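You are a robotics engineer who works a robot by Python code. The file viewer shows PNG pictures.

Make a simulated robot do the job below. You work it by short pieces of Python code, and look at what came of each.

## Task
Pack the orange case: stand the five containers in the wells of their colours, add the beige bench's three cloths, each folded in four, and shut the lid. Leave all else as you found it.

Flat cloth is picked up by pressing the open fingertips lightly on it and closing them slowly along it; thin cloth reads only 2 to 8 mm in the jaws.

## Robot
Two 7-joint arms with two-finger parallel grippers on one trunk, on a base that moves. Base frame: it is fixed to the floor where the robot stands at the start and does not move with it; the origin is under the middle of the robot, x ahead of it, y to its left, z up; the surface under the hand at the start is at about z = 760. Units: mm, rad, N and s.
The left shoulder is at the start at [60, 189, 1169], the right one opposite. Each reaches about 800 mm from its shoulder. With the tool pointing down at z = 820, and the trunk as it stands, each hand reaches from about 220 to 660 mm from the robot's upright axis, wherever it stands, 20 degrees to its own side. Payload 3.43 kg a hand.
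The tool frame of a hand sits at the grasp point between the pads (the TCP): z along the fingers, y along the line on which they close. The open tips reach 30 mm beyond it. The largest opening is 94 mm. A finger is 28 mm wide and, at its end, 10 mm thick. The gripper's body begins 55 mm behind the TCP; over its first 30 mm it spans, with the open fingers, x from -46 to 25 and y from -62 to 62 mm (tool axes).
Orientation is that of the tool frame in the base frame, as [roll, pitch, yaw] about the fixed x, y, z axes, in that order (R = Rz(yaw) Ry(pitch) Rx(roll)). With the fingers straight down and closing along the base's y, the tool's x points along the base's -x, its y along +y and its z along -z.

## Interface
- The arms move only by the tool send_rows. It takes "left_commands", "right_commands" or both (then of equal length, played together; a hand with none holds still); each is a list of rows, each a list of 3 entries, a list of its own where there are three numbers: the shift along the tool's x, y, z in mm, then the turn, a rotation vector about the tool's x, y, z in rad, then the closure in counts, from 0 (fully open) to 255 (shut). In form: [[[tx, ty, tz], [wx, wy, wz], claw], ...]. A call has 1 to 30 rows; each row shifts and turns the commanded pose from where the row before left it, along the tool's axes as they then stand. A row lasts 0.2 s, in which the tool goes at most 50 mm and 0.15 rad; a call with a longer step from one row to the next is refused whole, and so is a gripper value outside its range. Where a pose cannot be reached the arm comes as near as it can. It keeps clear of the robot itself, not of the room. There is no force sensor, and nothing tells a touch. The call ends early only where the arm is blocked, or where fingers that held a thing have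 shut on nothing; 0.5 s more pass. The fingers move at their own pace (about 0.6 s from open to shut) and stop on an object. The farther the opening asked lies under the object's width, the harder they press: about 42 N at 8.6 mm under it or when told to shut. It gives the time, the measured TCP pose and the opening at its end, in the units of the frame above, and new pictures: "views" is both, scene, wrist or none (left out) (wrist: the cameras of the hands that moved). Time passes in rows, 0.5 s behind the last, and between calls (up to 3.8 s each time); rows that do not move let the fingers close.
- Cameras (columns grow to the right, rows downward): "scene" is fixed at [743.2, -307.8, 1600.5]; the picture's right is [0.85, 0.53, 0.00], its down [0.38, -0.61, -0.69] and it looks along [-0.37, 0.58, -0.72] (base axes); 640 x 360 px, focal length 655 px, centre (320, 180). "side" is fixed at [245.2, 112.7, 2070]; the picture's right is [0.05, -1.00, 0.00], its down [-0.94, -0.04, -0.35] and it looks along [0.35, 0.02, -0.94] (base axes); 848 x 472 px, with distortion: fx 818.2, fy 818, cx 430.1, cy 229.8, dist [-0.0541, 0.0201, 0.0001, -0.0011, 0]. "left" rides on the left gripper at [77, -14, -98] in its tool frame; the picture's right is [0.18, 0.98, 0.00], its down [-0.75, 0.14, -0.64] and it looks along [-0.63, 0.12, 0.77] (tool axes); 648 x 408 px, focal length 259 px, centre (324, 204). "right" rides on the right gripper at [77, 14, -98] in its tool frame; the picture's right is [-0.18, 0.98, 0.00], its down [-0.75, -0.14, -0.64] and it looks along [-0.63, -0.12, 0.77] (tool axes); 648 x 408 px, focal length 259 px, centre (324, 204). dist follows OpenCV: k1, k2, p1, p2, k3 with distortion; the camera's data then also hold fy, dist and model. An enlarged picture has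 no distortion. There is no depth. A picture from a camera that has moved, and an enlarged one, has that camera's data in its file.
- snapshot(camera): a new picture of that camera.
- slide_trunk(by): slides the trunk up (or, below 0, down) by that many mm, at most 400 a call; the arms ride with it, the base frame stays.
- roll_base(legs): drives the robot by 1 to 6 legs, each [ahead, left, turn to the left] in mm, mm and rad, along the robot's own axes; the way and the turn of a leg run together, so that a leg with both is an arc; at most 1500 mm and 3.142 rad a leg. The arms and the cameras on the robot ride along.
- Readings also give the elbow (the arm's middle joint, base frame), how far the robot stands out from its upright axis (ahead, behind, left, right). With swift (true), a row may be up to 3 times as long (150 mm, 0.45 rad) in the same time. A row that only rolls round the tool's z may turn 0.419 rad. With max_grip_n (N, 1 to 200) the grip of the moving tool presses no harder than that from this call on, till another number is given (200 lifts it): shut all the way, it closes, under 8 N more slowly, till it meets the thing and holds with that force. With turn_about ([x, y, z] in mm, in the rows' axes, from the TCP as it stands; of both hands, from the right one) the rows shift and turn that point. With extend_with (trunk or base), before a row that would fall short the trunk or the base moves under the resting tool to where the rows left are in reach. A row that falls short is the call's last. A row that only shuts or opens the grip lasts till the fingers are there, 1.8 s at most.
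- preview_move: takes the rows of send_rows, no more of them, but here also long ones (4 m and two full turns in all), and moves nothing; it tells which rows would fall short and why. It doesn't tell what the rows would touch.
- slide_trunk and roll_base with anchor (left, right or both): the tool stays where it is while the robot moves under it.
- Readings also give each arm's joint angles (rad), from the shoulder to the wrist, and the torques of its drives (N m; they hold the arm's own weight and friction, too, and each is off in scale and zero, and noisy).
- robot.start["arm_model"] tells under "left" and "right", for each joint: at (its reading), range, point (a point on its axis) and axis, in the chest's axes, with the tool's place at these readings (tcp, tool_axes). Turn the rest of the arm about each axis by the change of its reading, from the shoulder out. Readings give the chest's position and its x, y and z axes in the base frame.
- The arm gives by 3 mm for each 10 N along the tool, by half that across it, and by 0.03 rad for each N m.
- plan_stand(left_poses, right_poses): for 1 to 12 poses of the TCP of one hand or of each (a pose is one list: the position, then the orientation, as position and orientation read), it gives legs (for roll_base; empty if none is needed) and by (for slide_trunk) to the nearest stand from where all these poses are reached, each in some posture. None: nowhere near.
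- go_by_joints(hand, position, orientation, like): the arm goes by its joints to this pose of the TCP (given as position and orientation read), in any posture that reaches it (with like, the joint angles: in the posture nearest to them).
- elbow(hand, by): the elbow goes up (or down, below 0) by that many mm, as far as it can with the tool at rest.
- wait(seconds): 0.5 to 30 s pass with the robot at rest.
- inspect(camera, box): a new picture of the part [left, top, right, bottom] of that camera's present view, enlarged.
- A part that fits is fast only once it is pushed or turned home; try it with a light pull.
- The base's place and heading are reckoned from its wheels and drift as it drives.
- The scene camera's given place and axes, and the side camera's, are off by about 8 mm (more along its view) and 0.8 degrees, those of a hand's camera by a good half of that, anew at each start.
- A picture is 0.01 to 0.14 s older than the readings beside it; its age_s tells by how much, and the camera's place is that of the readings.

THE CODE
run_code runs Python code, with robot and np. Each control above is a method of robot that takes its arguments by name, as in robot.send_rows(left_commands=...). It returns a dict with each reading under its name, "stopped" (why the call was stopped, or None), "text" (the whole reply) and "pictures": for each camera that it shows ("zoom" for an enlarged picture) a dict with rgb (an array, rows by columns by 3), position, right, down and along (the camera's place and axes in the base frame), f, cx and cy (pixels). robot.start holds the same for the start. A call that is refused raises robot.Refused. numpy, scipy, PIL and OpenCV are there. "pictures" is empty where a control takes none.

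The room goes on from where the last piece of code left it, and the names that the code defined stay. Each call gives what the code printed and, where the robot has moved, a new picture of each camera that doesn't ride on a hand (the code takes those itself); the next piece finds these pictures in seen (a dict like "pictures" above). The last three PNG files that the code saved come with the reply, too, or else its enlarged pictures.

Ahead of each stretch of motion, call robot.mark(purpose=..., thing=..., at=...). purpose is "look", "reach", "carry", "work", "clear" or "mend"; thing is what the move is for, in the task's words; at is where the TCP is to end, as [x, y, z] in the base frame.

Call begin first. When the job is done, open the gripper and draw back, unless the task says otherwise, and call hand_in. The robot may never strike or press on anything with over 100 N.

Request:
begin()

```text
The code runs in /workdir/runs/start0.
time_s: 0.0
left_position: [360.9, 257.9, 1145.6]
left_orientation: [-3.138, 0.0, -3.14]
left_grip_width: 93.9
left_joint angles: [0.227, 0.002, 0.199, 1.977, 0.005, 0.965, -0.229]
left_joint torques: [0.38, -5.97, -6.49, -3.51, -0.05, 0.08, -0.04]
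left_elbow: [124.0, 204.0, 1476.9]
right_position: [338.1, -89.8, 1133.2]
right_orientation: [3.136, 0.003, 3.141]
right_grip_width: 93.9
right_joint angles: [-0.339, -0.026, 0.206, 2.054, 0.005, 0.902, 0.335]
right_joint torques: [-0.03, -9.14, -7.68, -3.88, 0.02, -0.01, -0.01]
right_elbow: [115.1, -169.0, 1477.9]
trunk travel left (down, up): [-741.0, 249.0]
robot x, y, heading: [-1.9, 0.9, -0.001]
stands out: [400.0, 230.0, 320.0, 270.0]
chest position: [1.0, 0.6, 1169.0]
chest axes: [[1.0, 0.0, -0.0008], [0.0, 1.0, -0.0004], [0.0008, 0.0004, 1.0]]
at 0 s; pictures: scene, side
```

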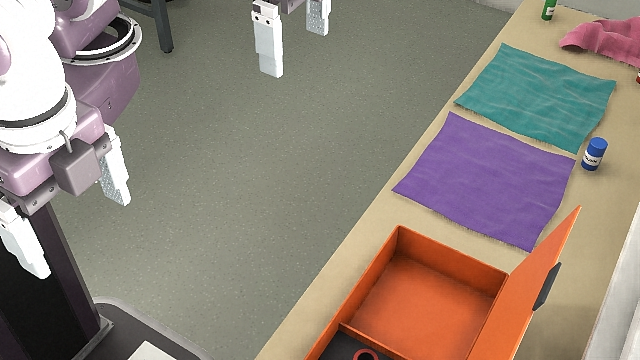

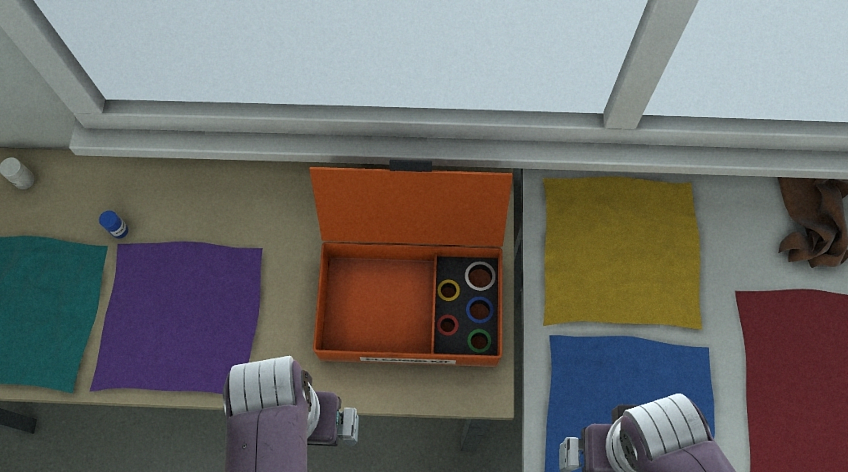

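```python
import numpy as np, cv2, json
from PIL import Image
print(robot.start.keys())
for k,v in robot.start.items():
    if k not in ('pictures',): print(k, v)
for c,p in robot.start['pictures'].items():
    print(c, {k:v for k,v in p.items() if k!='rgb'})
def save(p,name,scale=1):
    im=Image.fromarray(p['rgb'])
    if scale!=1: im=im.resize((int(im.width*scale),int(im.height*scale)),Image.LANCZOS)
    im.save(name)
L=robot.snapshot(camera='left'); R=robot.snapshot(camera='right')
print(L['text'])
save(L['pictures']['left'],'l.png',2); save(R['pictures']['right'],'r.png',2)
save(robot.start['pictures']['scene'],'s.png',2)
```

```text
dict_keys(['stopped', 'text', 'time_s', 'left_position', 'left_orientation', 'left_grip_width', 'left_joint angles', 'left_joint torques', 'left_elbow', 'right_position', 'right_orientation', 'right_grip_width', 'right_joint angles', 'right_joint torques', 'right_elbow', 'trunk travel left (down, up)', 'robot x, y, heading', 'stands out', 'chest position', 'chest axes', 'pictures', 'arm_model'])
stopped None
text time_s: 0.0
left_position: [360.9, 257.9, 1145.6]
left_orientation: [-3.138, 0.0, -3.14]
left_grip_width: 93.9
left_joint angles: [0.227, 0.002, 0.199, 1.977, 0.005, 0.965, -0.229]
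left_joint torques: [0.38, -5.97, -6.49, -3.51, -0.05, 0.08, -0.04]
left_elbow: [124.0, 204.0, 1476.9]
right_position: [338.1, -89.8, 1133.2]
right_orientation: [3.136, 0.003, 3.141]
right_grip_width: 93.9
right_joint angles: [-0.339, -0.026, 0.206, 2.054, 0.005, 0.902, 0.335]
right_joint torques: [-0.03, -9.14, -7.68, -3.88, 0.02, -0.01, -0.01]
right_elbow: [115.1, -169.0, 1477.9]
trunk travel left (down, up): [-741.0, 249.0]
robot x, y, heading: [-1.9, 0.9, -0.001]
stands out: [400.0, 230.0, 320.0, 270.0]
chest position: [1.0, 0.6, 1169.0]
chest axes: [[1.0, 0.0, -0.0008], [0.0, 1.0, -0.0004], [0.0008, 0.0004, 1.0]]
time_s 0.0
left_position [360.9, 257.9, 1145.6]
left_orientation [-3.138, 0.0, -3.14]
left_grip_width 93.9
left_joint angles [0.227, 0.002, 0.199, 1.977, 0.005, 0.965, -0.229]
left_joint torques [0.38, -5.97, -6.49, -3.51, -0.05, 0.08, -0.04]
left_elbow [124.0, 204.0, 1476.9]
right_position [338.1, -89.8, 1133.2]
right_orientation [3.136, 0.003, 3.141]
right_grip_width 93.9
right_joint angles [-0.339, -0.026, 0.206, 2.054, 0.005, 0.902, 0.335]
right_joint torques [-0.03, -9.14, -7.68, -3.88, 0.02, -0.01, -0.01]
right_elbow [115.1, -169.0, 1477.9]
trunk travel left (down, up) [-741.0, 249.0]
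robot x, y, heading [-1.9, 0.9, -0.001]
stands out [400.0, 230.0, 320.0, 270.0]
chest position [1.0, 0.6, 1169.0]
chest axes [[1.0, 0.0, -0.0008], [0.0, 1.0, -0.0004], [0.0008, 0.0004, 1.0]]
arm_model {'left': {'at': [0.22742, 0.00157, 0.19862, 1.97659, 0.00436, 0.96482, -0.22899], 'range': [[-2.25147, 2.25147], [-0.31416, 2.70526], [-0.45379, 1.65806], [0.03491, 2.56563], [-2.86234, 2.86234], [-2.00713, 0.95993], [-3.00197, 3.00197]], 'point': [[59.2, 188.4, -99.5], [59.1, 188.4, 0.5], [59.2, 188.4, 159.3], [123.0, 203.1, 308.0], [211.6, 223.6, 287.3], [358.9, 257.8, 182.7], [359.0, 257.6, 112.7]], 'axis': [[-0.0008, -0.0004, 1.0], [-0.2255, 0.9742, 0.0002], [-0.2255, 0.9742, 0.0002], [-0.2255, 0.9742, 0.0002], [-0.8012, -0.1855, 0.5689], [-0.2279, 0.9737, -0.0034], [-0.0016, 0.0032, 1.0]], 'slides': [False, False, False, False, False, False, False], 'tcp': [359.2, 257.1, -22.3], 'tool_axes': [[-1.0, -0.001, -0.0015], [-0.001, 1.0, -0.0032], [0.0016, -0.0032, -1.0]]}, 'right': {'at': [-0.33912, -0.02583, 0.20647, 2.05355, 0.00524, 0.90164, 0.33598], 'range': [[-2.25147, 2.25147], [-0.31416, 2.70526], [-0.45379, 1.65806], [0.03491, 2.56563], [-2.86234, 2.86234], [-2.00713, 0.95993], [-3.00197, 3.00197]], 'point': [[59.2, -189.2, -99.6], [59.1, -189.2, 0.4], [55.1, -190.7, 159.1], [114.1, -169.9, 309.1], [198.5, -140.1, 283.2], [335.3, -91.8, 170.0], [335.6, -91.4, 100.0]], 'axis': [[0.0008, 0.0004, -1.0], [-0.3327, 0.943, 0.0001], [-0.3327, 0.943, 0.0001], [-0.3327, 0.943, 0.0001], [0.7435, 0.2623, -0.6151], [-0.3296, 0.9441, 0.0043], [0.0048, 0.0062, -1.0]], 'slides': [False, False, False, False, False, False, False], 'tcp': [336.3, -90.6, -35.0], 'tool_axes': [[-1.0, 0.0001, -0.0048], [0.0001, 1.0, 0.0062], [0.0048, 0.0062, -1.0]]}}
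scene {'position': array([ 743.2, -307.8, 1600.5]), 'right': array([0.8479, 0.5301, 0.    ]), 'down': array([ 0.3837, -0.6138, -0.6899]), 'along': array([-0.3657,  0.585 , -0.7239]), 'f': 655.0, 'cx': 320.0, 'cy': 180.0, 'age_s': 0.02}
right {'position': array([ 261.3,  -77. , 1230.9]), 'right': array([0.1839, 0.983 , 0.0076]), 'down': array([ 0.7513, -0.1456,  0.6437]), 'along': array([ 0.6338, -0.1127, -0.7653]), 'f': 259.2, 'cx': 324.0, 'cy': 204.0, 'age_s': 0.022}
left {'position': array([ 283.7,  243.9, 1243.5]), 'right': array([-0.1852,  0.9827, -0.0021]), 'down': array([0.7532, 0.1434, 0.642 ]), 'along': array([ 0.6311,  0.1173, -0.7667]), 'f': 259.2, 'cx': 324.0, 'cy': 204.0, 'age_s': 0.04}
side {'position': array([ 245.2,  112.7, 2070. ]), 'right': array([ 0.0467, -0.9989,  0.    ]), 'down': array([-0.9354, -0.0437, -0.3508]), 'along': array([ 0.3504,  0.0164, -0.9365]), 'f': 818.2, 'cx': 430.1, 'cy': 229.8, 'fy': 818.0, 'dist': array([-0.0541,  0.0201,  0.0001, -0.0011,  0.    ]), 'model': 'radial', 'age_s': 0.036}
taken
at 0 s; pictures: l.png, r.png, s.png
```

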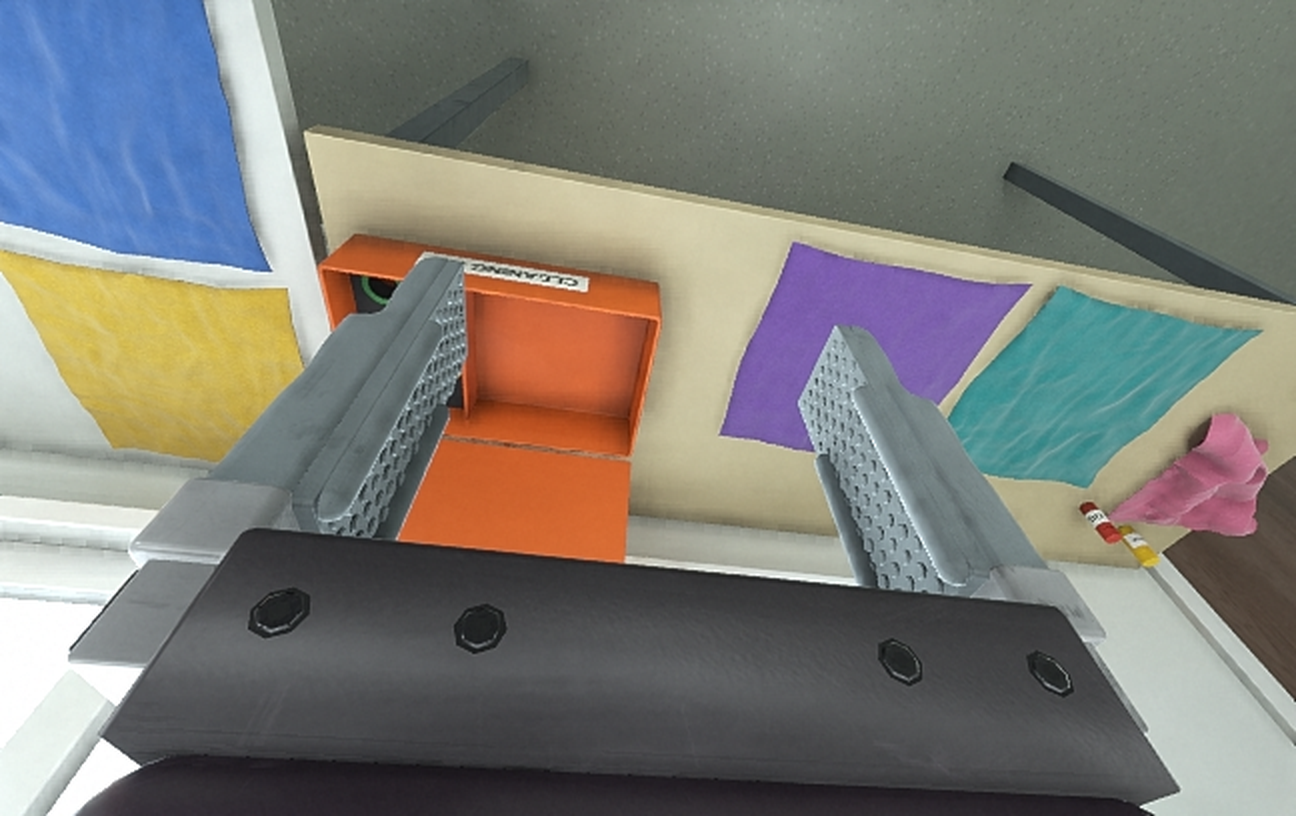

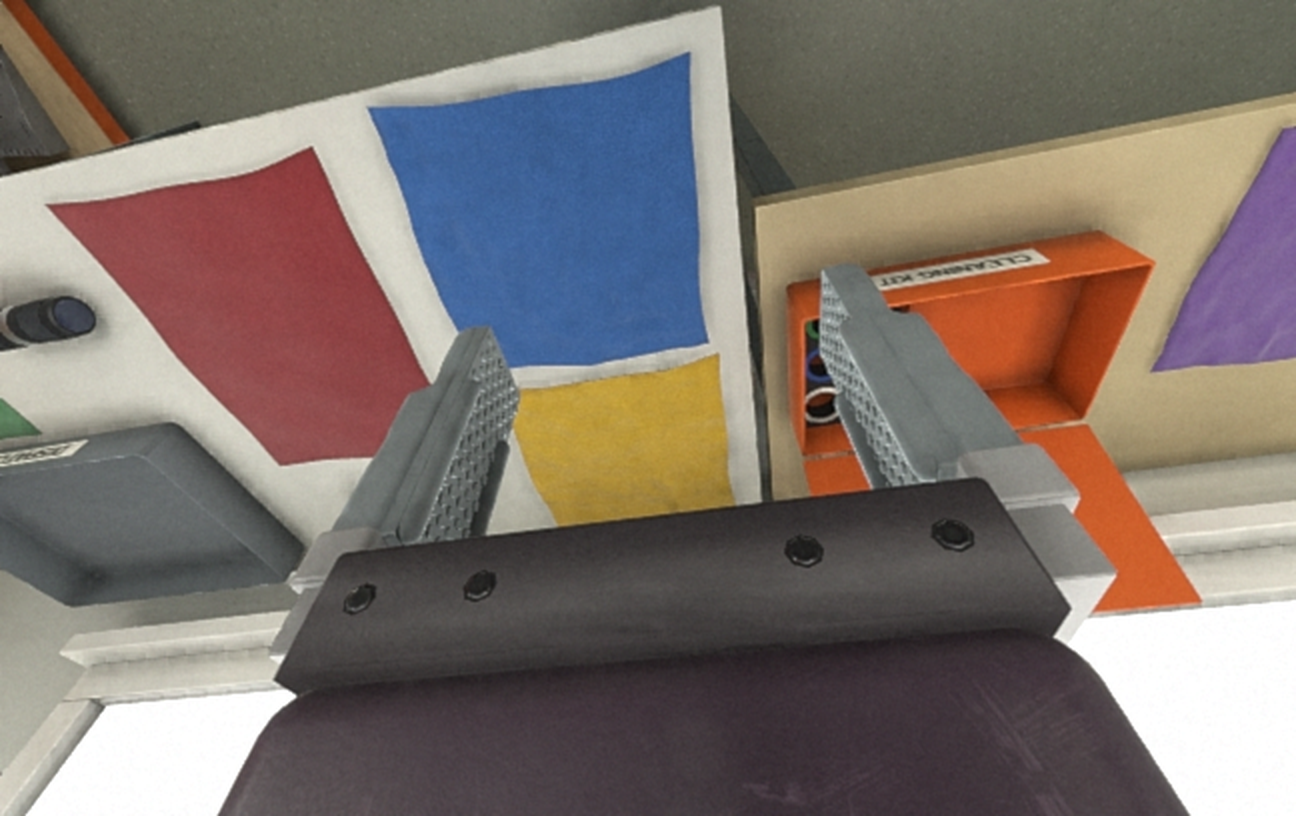

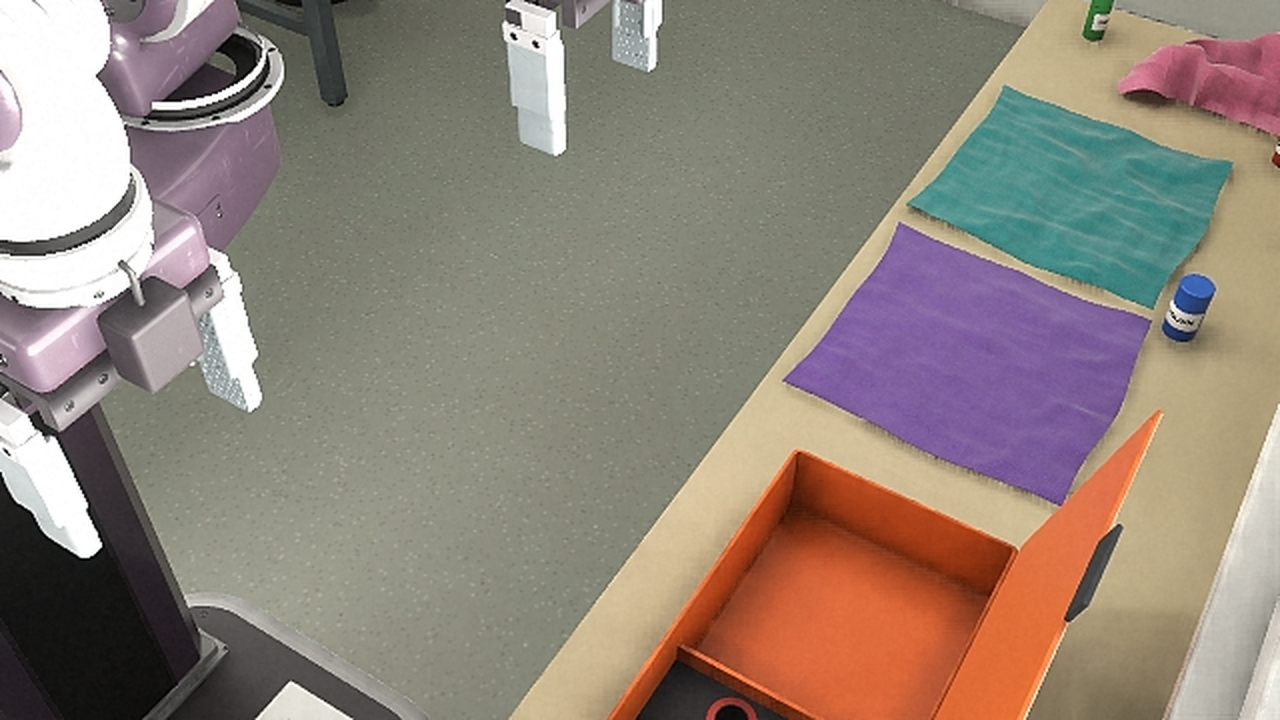

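```python
z=robot.inspect(camera='side',box=[300,150,530,380]); p=z['pictures']['zoom']; print({k:v for k,v in p.items() if k!='rgb'}, p['rgb'].shape); save(p,'z1.png'); Z1=p
z=robot.inspect(camera='side',box=[0,130,300,430]); p=z['pictures']['zoom']; print({k:v for k,v in p.items() if k!='rgb'}, p['rgb'].shape); save(p,'z2.png'); Z2=p
z=robot.inspect(camera='left',box=[500,130,648,300]); p=z['pictures']['zoom']; print({k:v for k,v in p.items() if k!='rgb'}, p['rgb'].shape); save(p,'z3.png'); Z3=p
```

```text
{'position': array([ 245.2,  112.7, 2070. ]), 'right': array([ 0.0467, -0.9989,  0.    ]), 'down': array([-0.9354, -0.0437, -0.3508]), 'along': array([ 0.3504,  0.0164, -0.9365]), 'f': 1686.9, 'cx': 455.0, 'cy': 164.7, 'age_s': 0.036} (475, 848, 3)
{'position': array([ 245.2,  112.7, 2070. ]), 'right': array([ 0.0467, -0.9989,  0.    ]), 'down': array([-0.9354, -0.0437, -0.3508]), 'along': array([ 0.3504,  0.0164, -0.9365]), 'f': 1277.5, 'cx': 689.9, 'cy': 157.9, 'age_s': 0.036} (475, 848, 3)
{'position': array([ 283.7,  243.9, 1243.5]), 'right': array([-0.1852,  0.9827, -0.0021]), 'down': array([0.7532, 0.1434, 0.642 ]), 'along': array([ 0.6311,  0.1173, -0.7667]), 'f': 622.1, 'cx': -129.6, 'cy': 177.6, 'age_s': 0.04} (408, 648, 3)
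at 0 s; pictures: z1.png, z2.png, z3.png
```

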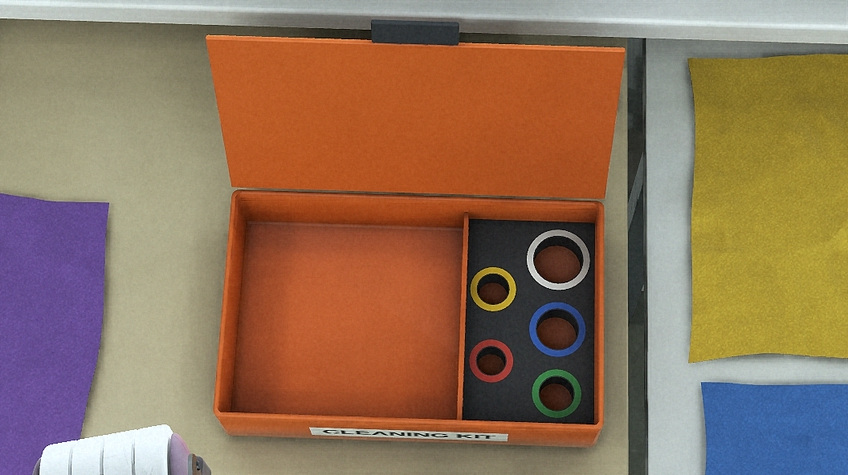

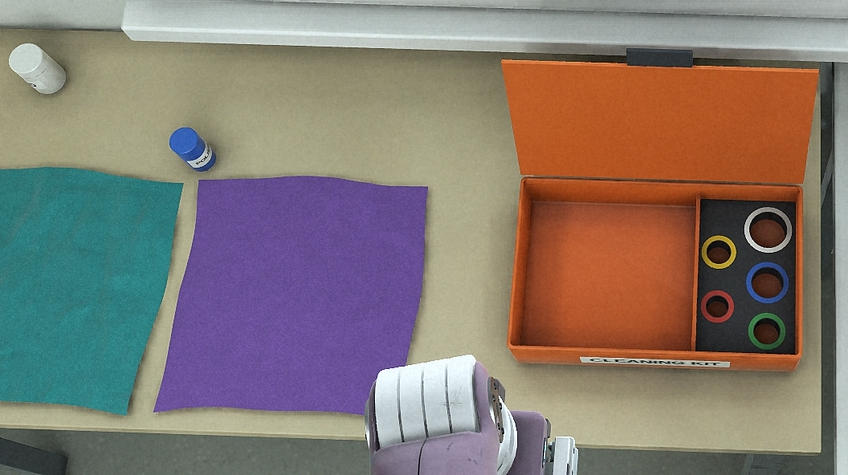

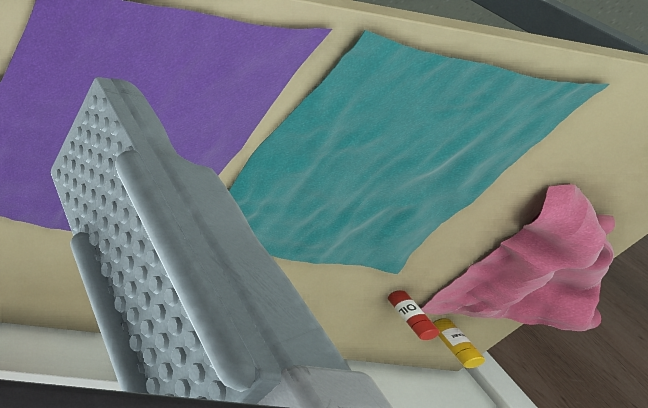

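```python
from scipy.spatial.transform import Rotation as Rot
def ray(p,u,v):
    if 'dist' in p and p.get('dist') is not None:
        K=np.array([[p['f'],0,p['cx']],[0,p.get('fy',p['f']),p['cy']],[0,0,1]])
        xy=cv2.undistortPoints(np.array([[[u,v]]],float),K,np.array(p['dist']))[0,0]
    else:
        xy=np.array([(u-p['cx'])/p['f'],(v-p['cy'])/p['f']])
    d=xy[0]*np.array(p['right'])+xy[1]*np.array(p['down'])+np.array(p['along'])
    return np.array(p['position'],float),d/np.linalg.norm(d)
def onz(p,u,v,z):
    o,d=ray(p,u,v); return o+d*(z-o[2])/d[2]
def tri(*obs):
    A=np.zeros((3,3));b=np.zeros(3);rs=[]
    for p,u,v in obs:
        o,d=ray(p,u,v);M=np.eye(3)-np.outer(d,d);A+=M;b+=M@o;rs.append((o,d))
    X=np.linalg.solve(A,b)
    return X,[round(float(np.linalg.norm(np.cross(X-o,d))),1) for o,d in rs]
def proj(p,X):
    X=np.atleast_2d(np.array(X,float))-np.array(p['position'])
    c=np.stack([X@np.array(p['right']),X@np.array(p['down']),X@np.array(p['along'])],1)
    x=c[:,0]/c[:,2];y=c[:,1]/c[:,2]
    if p.get('dist') is not None:
        k1,k2,p1,p2,k3=p['dist'];r2=x*x+y*y;rad=1+k1*r2+k2*r2*r2+k3*r2**3
        x,y=x*rad+2*p1*x*y+p2*(r2+2*x*x),y*rad+p1*(r2+2*y*y)+2*p2*x*y
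    return np.stack([x*p['f']+p['cx'],y*p.get('fy',p['f'])+p['cy']],1)
np.set_printoptions(precision=1,suppress=True,linewidth=150)
S0=robot.start['pictures']['scene'];D0=robot.start['pictures']['side'];L0=L['pictures']['left'];R0=R['pictures']['right']
# purple corners
print('purple NL',tri((S0,899/2,223/2),(Z2,154,412),(L0,1031/2,284/2)))
print('purple FR',tri((S0,1062/2,503/2),(Z2,428,186),(L0,720/2,435/2)))
print('purple FL',tri((S0,1151/2,321/2),(Z2,198,180)))
print('purple NR',tri((S0,784/2,381/2),(L0,794/2,242/2)))
print('teal NR',tri((S0,907/2,205/2),(Z2,128,415),(L0,1060/2,287/2)))
print('teal FR',tri((S0,1153/2,308/2),(Z2,183,183)))
print('teal NL',tri((S0,1004/2,86/2),(L0,1262/2,331/2)))
print('teal FL',tri((S0,1232/2,162/2),(L0,1091/2,487/2)))
print('case NL top',tri((S0,797/2,451/2),(Z1,215,413),(L0,661/2,317/2),(R0,1154/2,263/2)))
print('case FL top',tri((S0,1018/2,549/2),(Z1,232,190),(L0,634/2,455/2),(R0,1086/2,421/2)))
print('lid TL',tri((S0,1160/2,410/2),(Z1,207,36),(R0,1200/2,602/2)))
print('blue top',tri((S0,1196/2,284/2),(Z2,184,141)))
```

```text
purple NL (array([438.7, 662.4, 766. ]), [3.4, 6.7, 7.4])
purple FR (array([690.1, 411.3, 772.7]), [4.3, 6.3, 5.6])
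purple FL (array([687.6, 673.1, 749.4]), [0.7, 0.7])
purple NR (array([444.6, 409.1, 773.2]), [3.5, 3.5])
teal NR (array([434.6, 687.5, 770. ]), [3.4, 7.0, 7.5])
teal FR (array([683.5, 688.6, 750.9]), [0.0, 0.0])
teal NL (array([444.2, 917.1, 778.6]), [2.5, 2.5])
teal FL (array([689.2, 917.4, 777.5]), [3.8, 3.8])
case NL top (array([509. , 297.3, 836.4]), [4.5, 8.3, 3.1, 5.8])
case FL top (array([682.9, 301.3, 837.5]), [5.8, 7.3, 3.6, 5.0])
lid TL (array([ 732.4,  302.6, 1008.9]), [1.3, 5.5, 5.3])
blue top (array([710.8, 670.8, 809.2]), [0.2, 0.2])
at 0 s; pictures: none, as the robot has not moved
```

```python
def ortho(p,z,xr,yr,s=1.0,grid=50,name=None):
    # picture: up=+x, left=+y
    H=int((xr[1]-xr[0])*s);W=int((yr[1]-yr[0])*s)
    xs=xr[1]-(np.arange(H)+.5)/s; ys=yr[1]-(np.arange(W)+.5)/s
    X,Y=np.meshgrid(xs,ys,indexing='ij')
    P=np.stack([X.ravel(),Y.ravel(),np.full(X.size,z)],1)
    uv=proj(p,P).astype(np.float32)
    bad=((P-np.array(p['position']))@np.array(p['along']))<1
    uv[bad]=-10
    im=cv2.remap(p['rgb'],uv[:,0].reshape(H,W),uv[:,1].reshape(H,W),cv2.INTER_CUBIC)
    im=np.ascontiguousarray(im)
    if grid:
        ov=im.copy()
        for x in np.arange(np.ceil(xr[0]/grid)*grid,xr[1],grid):
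            r=int((xr[1]-x)*s);cv2.line(ov,(0,r),(W,r),(255,255,255),1)
        for y in np.arange(np.ceil(yr[0]/grid)*grid,yr[1],grid):
            c=int((yr[1]-y)*s);cv2.line(ov,(c,0),(c,H),(255,255,255),1)
        im=cv2.addWeighted(im,.75,ov,.25,0)
        for x in np.arange(np.ceil(xr[0]/grid)*grid,xr[1],grid):
            r=int((xr[1]-x)*s);cv2.putText(im,str(int(x)),(2,r-2),0,.4,(255,255,0),1)
        for y in np.arange(np.ceil(yr[0]/grid)*grid,yr[1],grid):
            c=int((yr[1]-y)*s);cv2.putText(im,str(int(y)),(c+2,12),0,.4,(255,255,0),1)
    if name: Image.fromarray(im).save(name)
    return im
a=ortho(S0,760,(300,1000),(-100,1500),.9,100,'o1.png');b=ortho(D0,760,(300,1000),(-100,1500),.9,100,'o2.png');c=ortho(L0,760,(300,1000),(-100,1500),.9,100,'o3.png')
print('red',onz(Z3,397,298,760),'yellow',onz(Z3,442,326,760),'green',onz(S0,1094/2,35/2,760),'white',onz(Z2,50,78,760),'blue',onz(Z2,203,160,760))
for z in (100,200,300):print('base corner',onz(S0,215/2,595/2,z),onz(S0,420/2,718/2,z))
```

```text
red [749.1 977.1 760. ] yellow [ 786.9 1072.2  760. ] green [ 489.2 1092.7  760. ] white [797.4 856.8 760. ] blue [708.  667.8 760. ]
base corner [-269.2  228.4  100. ] [ 80.1 232.  100. ]
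base corner [-201.8  192.7  200. ] [124.3 196.  200. ]
base corner [-134.3  156.9  300. ] [168.5 160.  300. ]
at 0 s; pictures: o1.png, o2.png, o3.png
```

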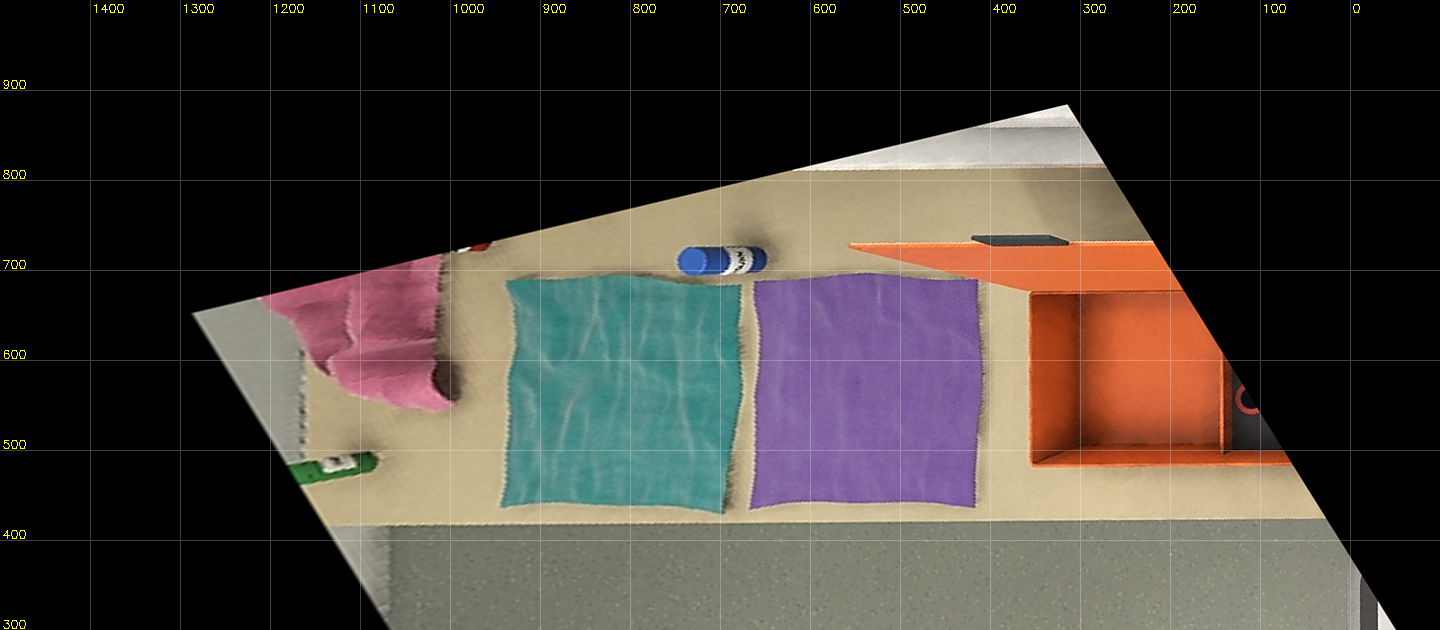

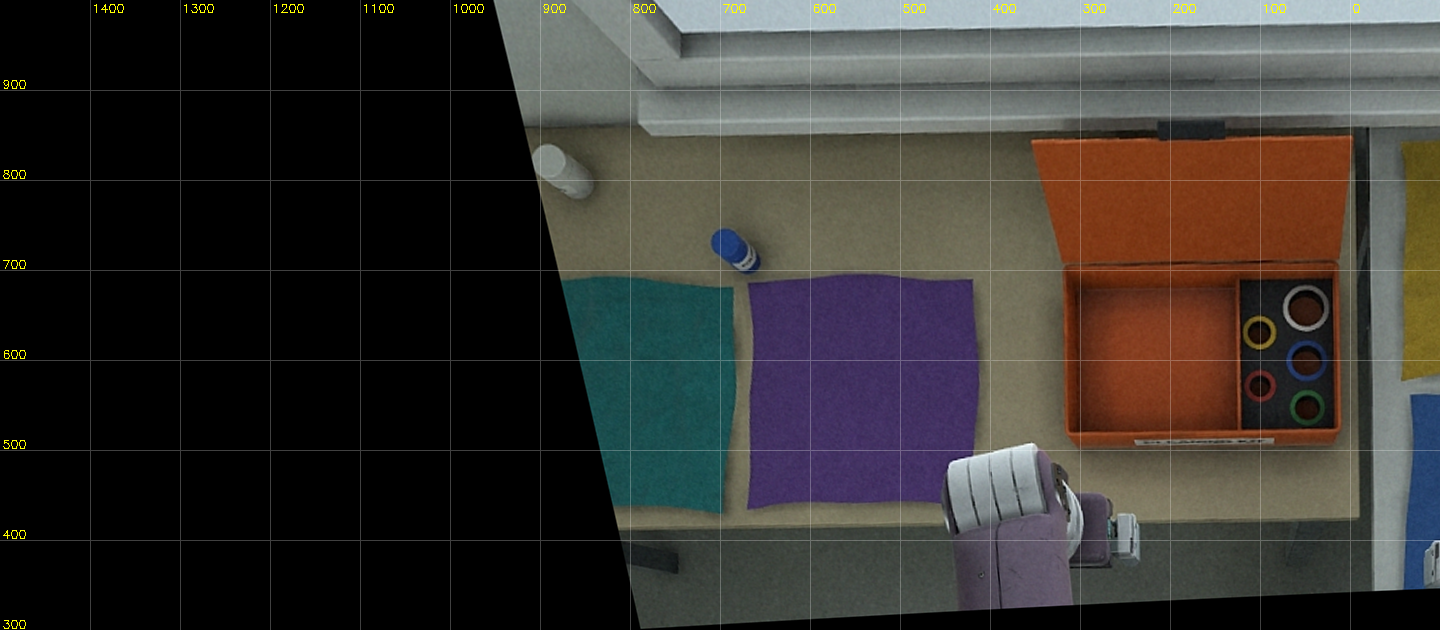

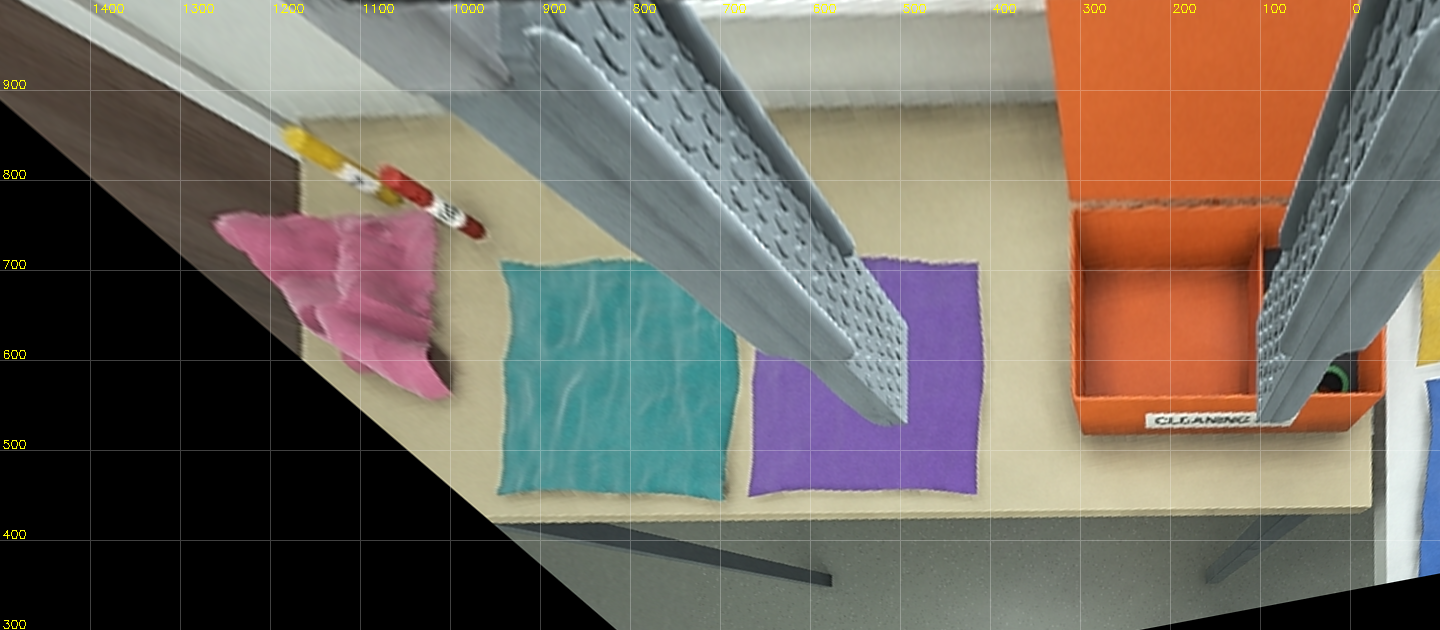

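```python
def zoom(cam,box,name=None,scale=1):
    p=robot.inspect(camera=cam,box=[int(b) for b in box])['pictures']['zoom']
    if name: save(p,name,scale)
    return p
Zw=zoom('side',[400,245,540,365],'z1.png',1.5)
Zb=zoom('side',[0,150,150,245],'z2.png',1.5)
Zs=zoom('scene',[520,0,640,190],'z3.png',2)
for q in (Zw,Zb,Zs): print(q['f'],q['cx'],q['cy'],q['rgb'].shape)
print('leg',onz(S0,335/2,103/2,0),'wall',onz(S0,950/2,2/2,0),onz(S0,1030/2,25/2,0))
print('bench legs',onz(L0,515/2,62/2,0),onz(L0,1010/2,170/2,0))
print('white table',onz(R0,720/2,8/2,760),onz(R0,0,178/2,760))
```

```text
3231.9 265.7 -60.2 (475, 848, 3)
4037.7 2180.7 399.3 (475, 848, 3)
1241.0 33.7 341.1 (360, 640, 3)
leg [-992.8 1274.9    0. ] wall [ -63.7 2317.6    0. ] [ 125.2 2322.6    0. ]
bench legs [466.8   3.9   0. ] [ 466.2 1106.9    0. ]
white table [291.  -26.1 760. ] [ 292.6 -644.   760. ]
at 0 s; pictures: z1.png, z2.png, z3.png
```

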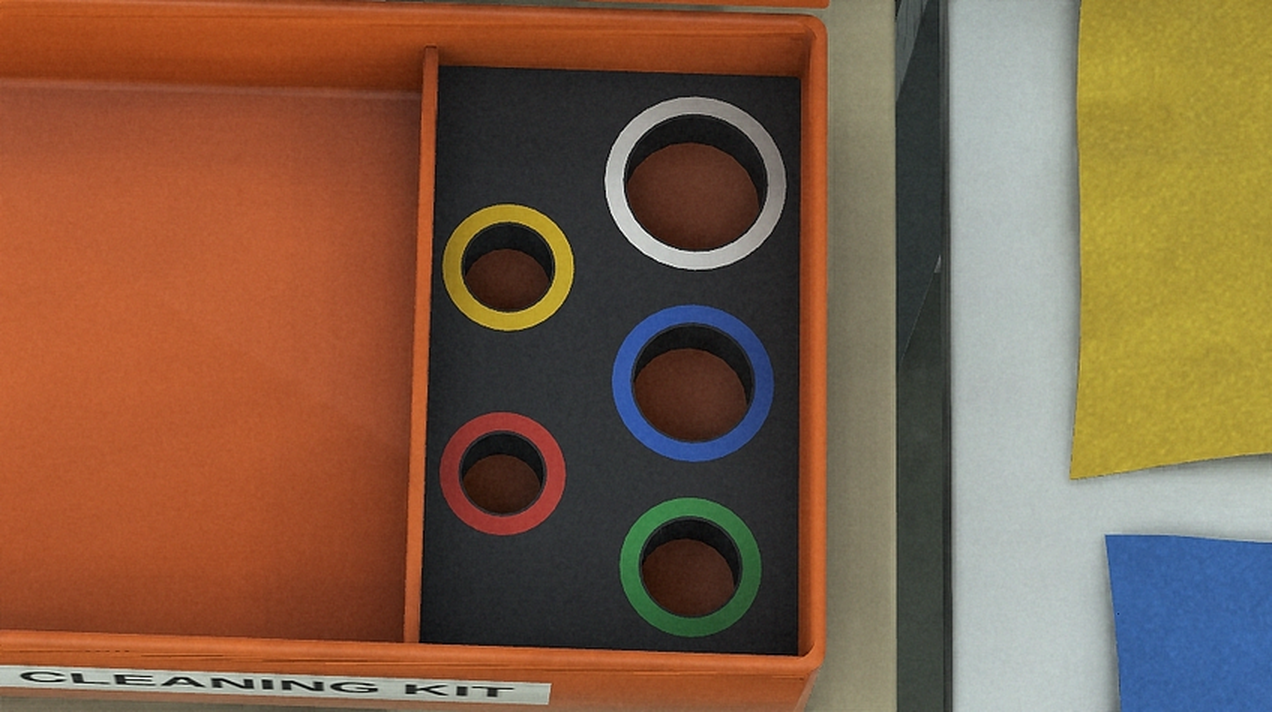

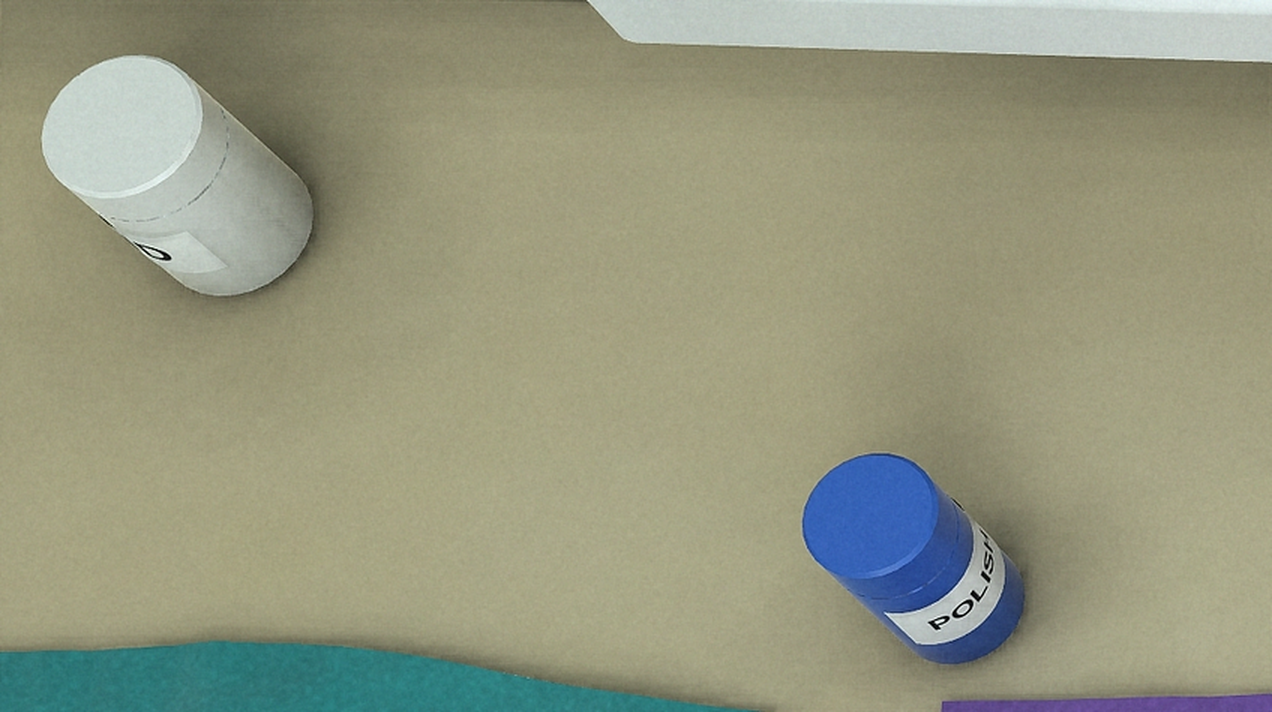

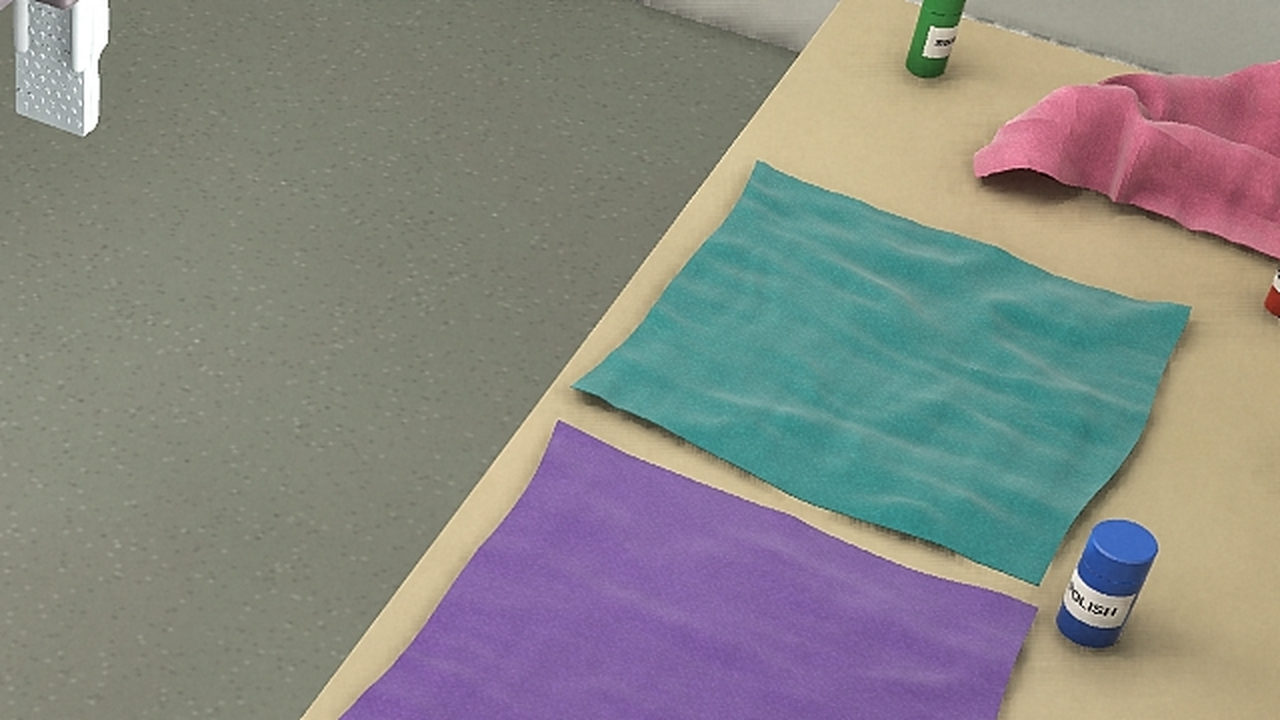

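```python
def circ(p,pts,z,sc=1):
    P=np.array([onz(p,u/sc,v/sc,z)[:2] for u,v in pts])
    A=np.c_[2*P,np.ones(len(P))];b=(P**2).sum(1);s=np.linalg.lstsq(A,b,rcond=None)[0]
    return s[:2],2*np.sqrt(s[2]+s[:2]@s[:2])
def bb(l,t,r,b): return [((l+r)/2,t),((l+r)/2,b),(l,(t+b)/2),(r,(t+b)/2)]
for n,b in dict(white=(623,113,768,252),blue=(631,322,755,444),green=(639,516,743,619),yellow=(461,221,556,314),red=(458,430,547,517)).items():
    print(n,circ(Zw,bb(*b),786,1.5))
for n,(u,v) in dict(NRin=(808,657),FRin=(812,22),NRout=(823,665),FRout=(827,18),foamFR=(800,77),foamNR=(797,655),foamFL=(438,66)).items():
    print(n,onz(Zw,u/1.5,v/1.5,830),onz(Zw,u/1.5,v/1.5,786))
print('divider',onz(Zw,430/1.5,47/1.5,805),onz(Zw,412/1.5,640/1.5,805))
print('white bottom',circ(Zb,[(190,287),(222,296),(265,285),(300,255),(313,215),(305,182)],760,1.5))
for z in (810,820,830): print('white top',z,circ(Zb,[(42,135),(60,90),(135,55),(185,70),(203,115),(170,180),(105,198),(60,180)],z,1.5))
print('blue bottom',circ(Zb,[(920,655),(950,664),(985,655),(1015,628),(1025,595),(1017,570)],760,1.5))
for z in (810,820,830): print('blue top',z,circ(Zb,[(803,520),(820,480),(880,453),(922,467),(938,505),(915,558),(860,579),(815,560)],z,1.5))

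AM=robot.start['arm_model']
def fk(side,q,allpts=False):
    m=AM[side];T=np.eye(4);pts=[]
    for i in range(7):
        a=np.array(m['axis'][i]);a/=np.linalg.norm(a);p=np.array(m['point'][i])
        pts.append((T@np.r_[p,1])[:3])
        Rm=Rot.from_rotvec(a*(q[i]-m['at'][i])).as_matrix();Ti=np.eye(4);Ti[:3,:3]=Rm;Ti[:3,3]=p-Rm@p;T=T@Ti
    T0=np.eye(4);T0[:3,:3]=np.array(m['tool_axes']).T;T0[:3,3]=m['tcp']
    return (T@T0,pts) if allpts else T@T0
print(fk('left',AM['left']['at']))
```

```text
white (array([649. ,  49.3]), np.float64(40.21772448882118))
blue (array([591.7,  48.5]), np.float64(34.066187747395894))
green (array([540.5,  47.7]), np.float64(28.083511428257594))
yellow (array([622. , 100.1]), np.float64(26.3715249442567))
red (array([564. ,  99.4]), np.float64(24.123510159908168))
NRin [508.3  19.2 830. ] [517.6  15.9 786. ]
FRin [682.   21.1 830. ] [697.4  17.8 786. ]
NRout [506.4  15.3 830. ] [515.6  11.8 786. ]
FRout [683.3  17.  830. ] [698.8  13.6 786. ]
foamFR [666.1  24.  830. ] [681.   20.9 786. ]
foamNR [508.7  22.  830. ] [518.   18.8 786. ]
foamFL [664.7 121.7 830. ] [679.5 122.  786. ]
divider [678.5 124.3 805. ] [513.2 121.7 805. ]
white bottom (array([796.1, 856.7]), np.float64(35.99902376577424))
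white top 810 (array([798.4, 859.7]), np.float64(36.52170159401638))
white top 820 (array([794. , 853.8]), np.float64(36.231846819500824))
white top 830 (array([789.6, 847.8]), np.float64(35.941992044844525))
blue bottom (array([709.2, 668.5]), np.float64(29.409461896213056))
blue top 810 (array([711.5, 671.1]), np.float64(30.24180348247368))
blue top 820 (array([707.8, 666.7]), np.float64(30.001789169134835))
blue top 830 (array([704. , 662.2]), np.float64(29.761774855770298))
[[ -1.   -0.    0.  359.2]
 [ -0.    1.   -0.  257.1]
 [ -0.   -0.   -1.  -22.3]
 [  0.    0.    0.    1. ]]
at 0 s; pictures: none, as the robot has not moved
```

```python
G1=zoom('scene',[0,60,200,290],'z1.png',2.5)
G2=zoom('scene',[220,0,370,90],'z2.png',2)
G3=zoom('side',[210,340,400,472],'z3.png',1.5)
```

```text
at 0 s; pictures: z1.png, z2.png, z3.png
```

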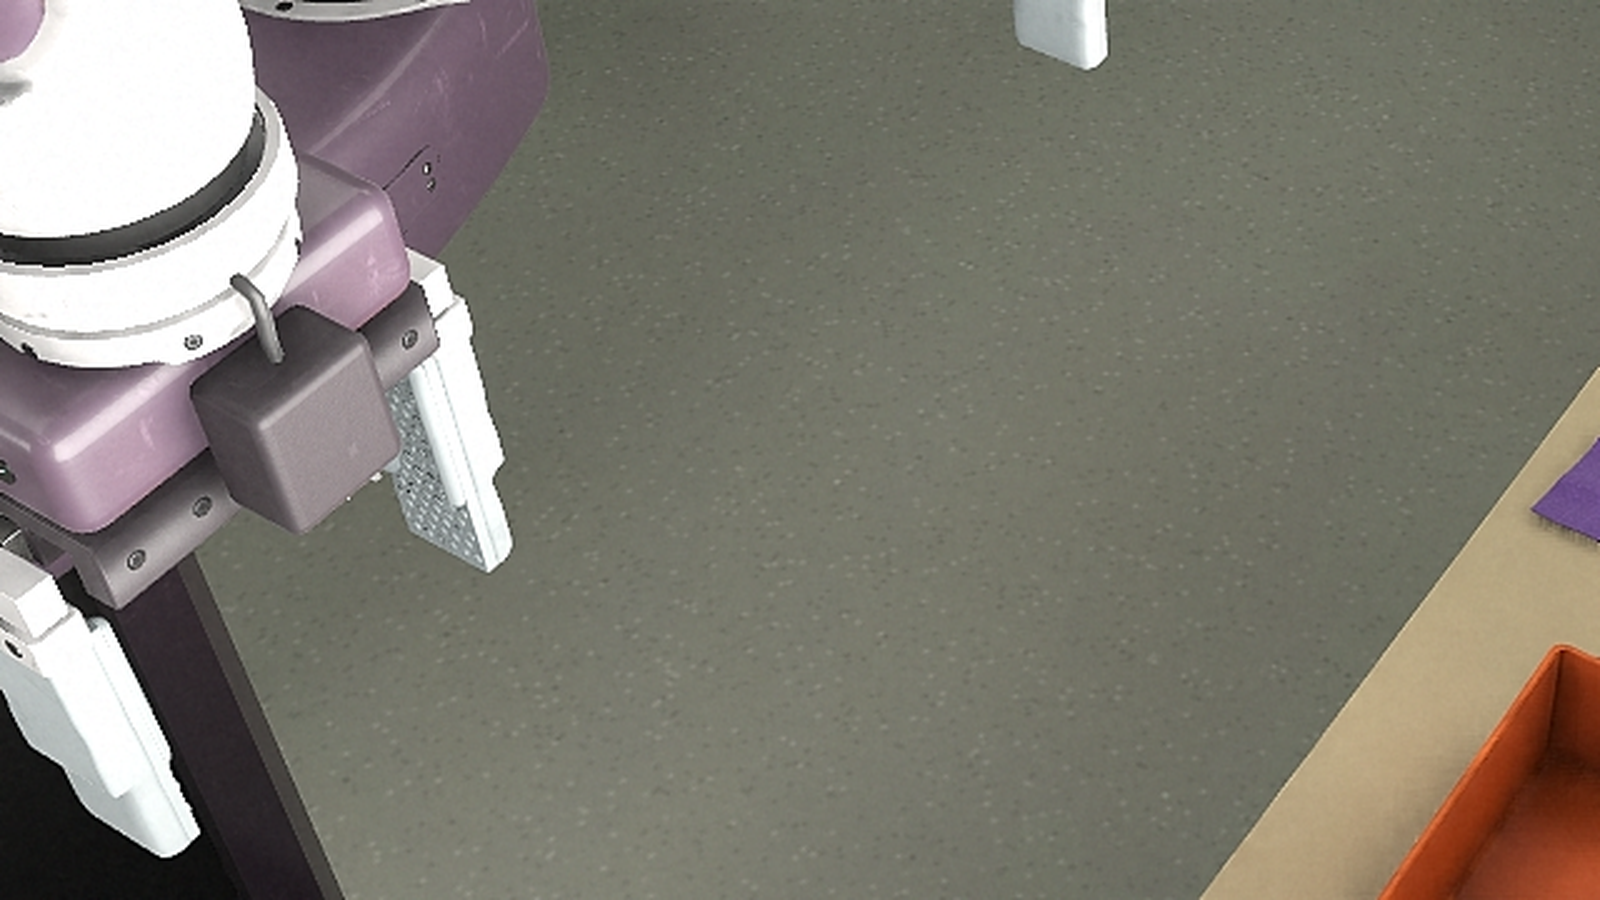

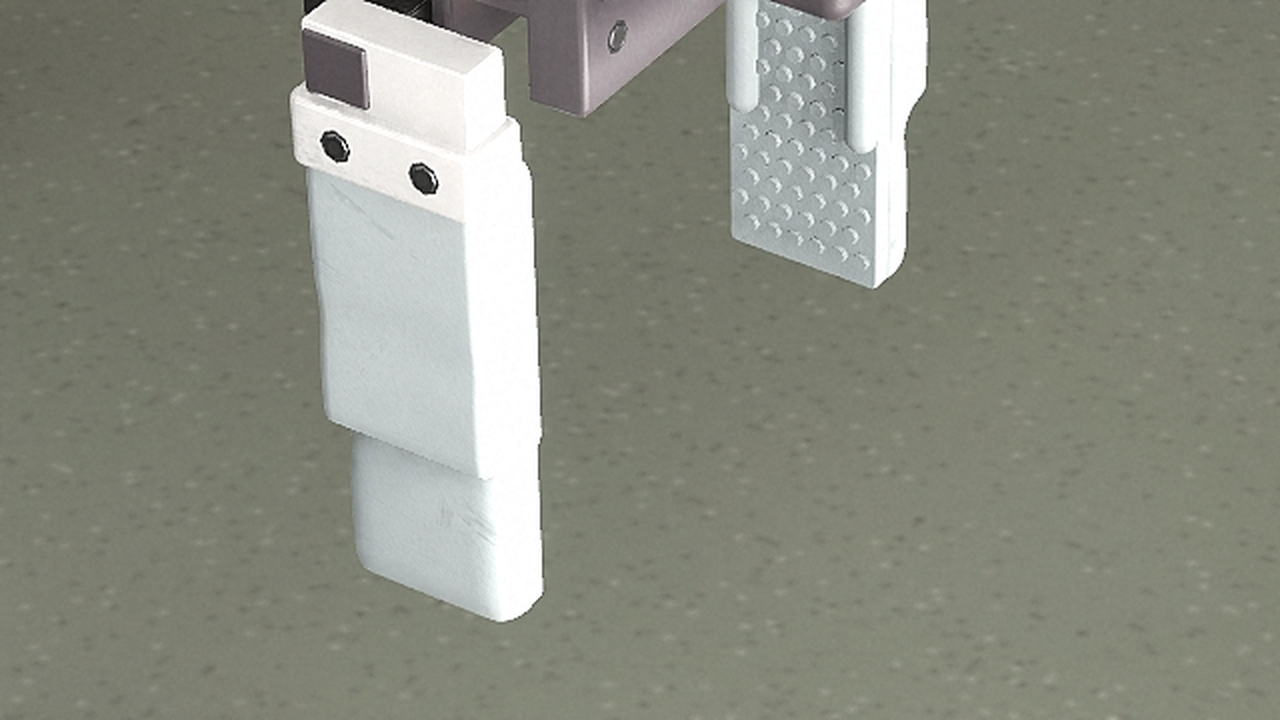

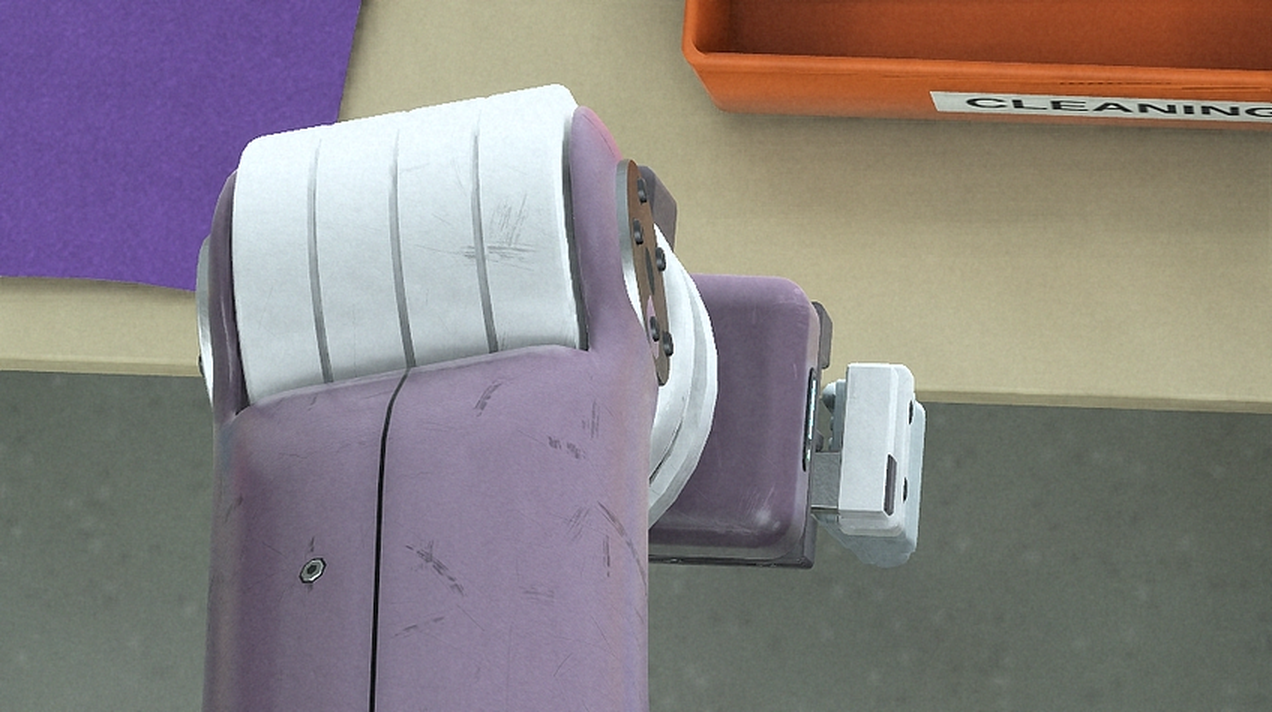

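```python
Q=zoom('side',[0,380,120,460],'z1.png',1)
Q2=zoom('side',[420,400,560,472],'z2.png',1)
Q3=zoom('scene',[40,260,260,360],'z3.png',2)
dn=[np.pi,0,np.pi]
def ps(l=None,r=None):
    k={}
    if l:k['left_poses']=l
    if r:k['right_poses']=r
    try: print(robot.plan_stand(**k)['text'])
    except Exception as e: print('ref',e)
ps(l=[[735,975,830]+dn],r=[[796,857,830]+dn])
ps(l=[[775,1070,830]+dn],r=[[709,668,830]+dn])
ps(l=[[622,100,830,np.pi,0,np.pi/2]],r=[[649,49,830,np.pi,0,-np.pi/2]])
ps(l=[[900,1070,830]+dn])
```

```text
legs: [[450.0, 750.0, 0.0]]
by: 0.0
legs: [[450.0, 525.0, 0.0]]
by: 0.0
legs: [[225.0, 225.0, 0.0], [0.0, 0.0, -0.262]]
by: 0.0
legs: [[450.0, 675.0, 0.0]]
by: 0.0
at 0 s; pictures: scene, side, z1.png, z2.png, z3.png
```

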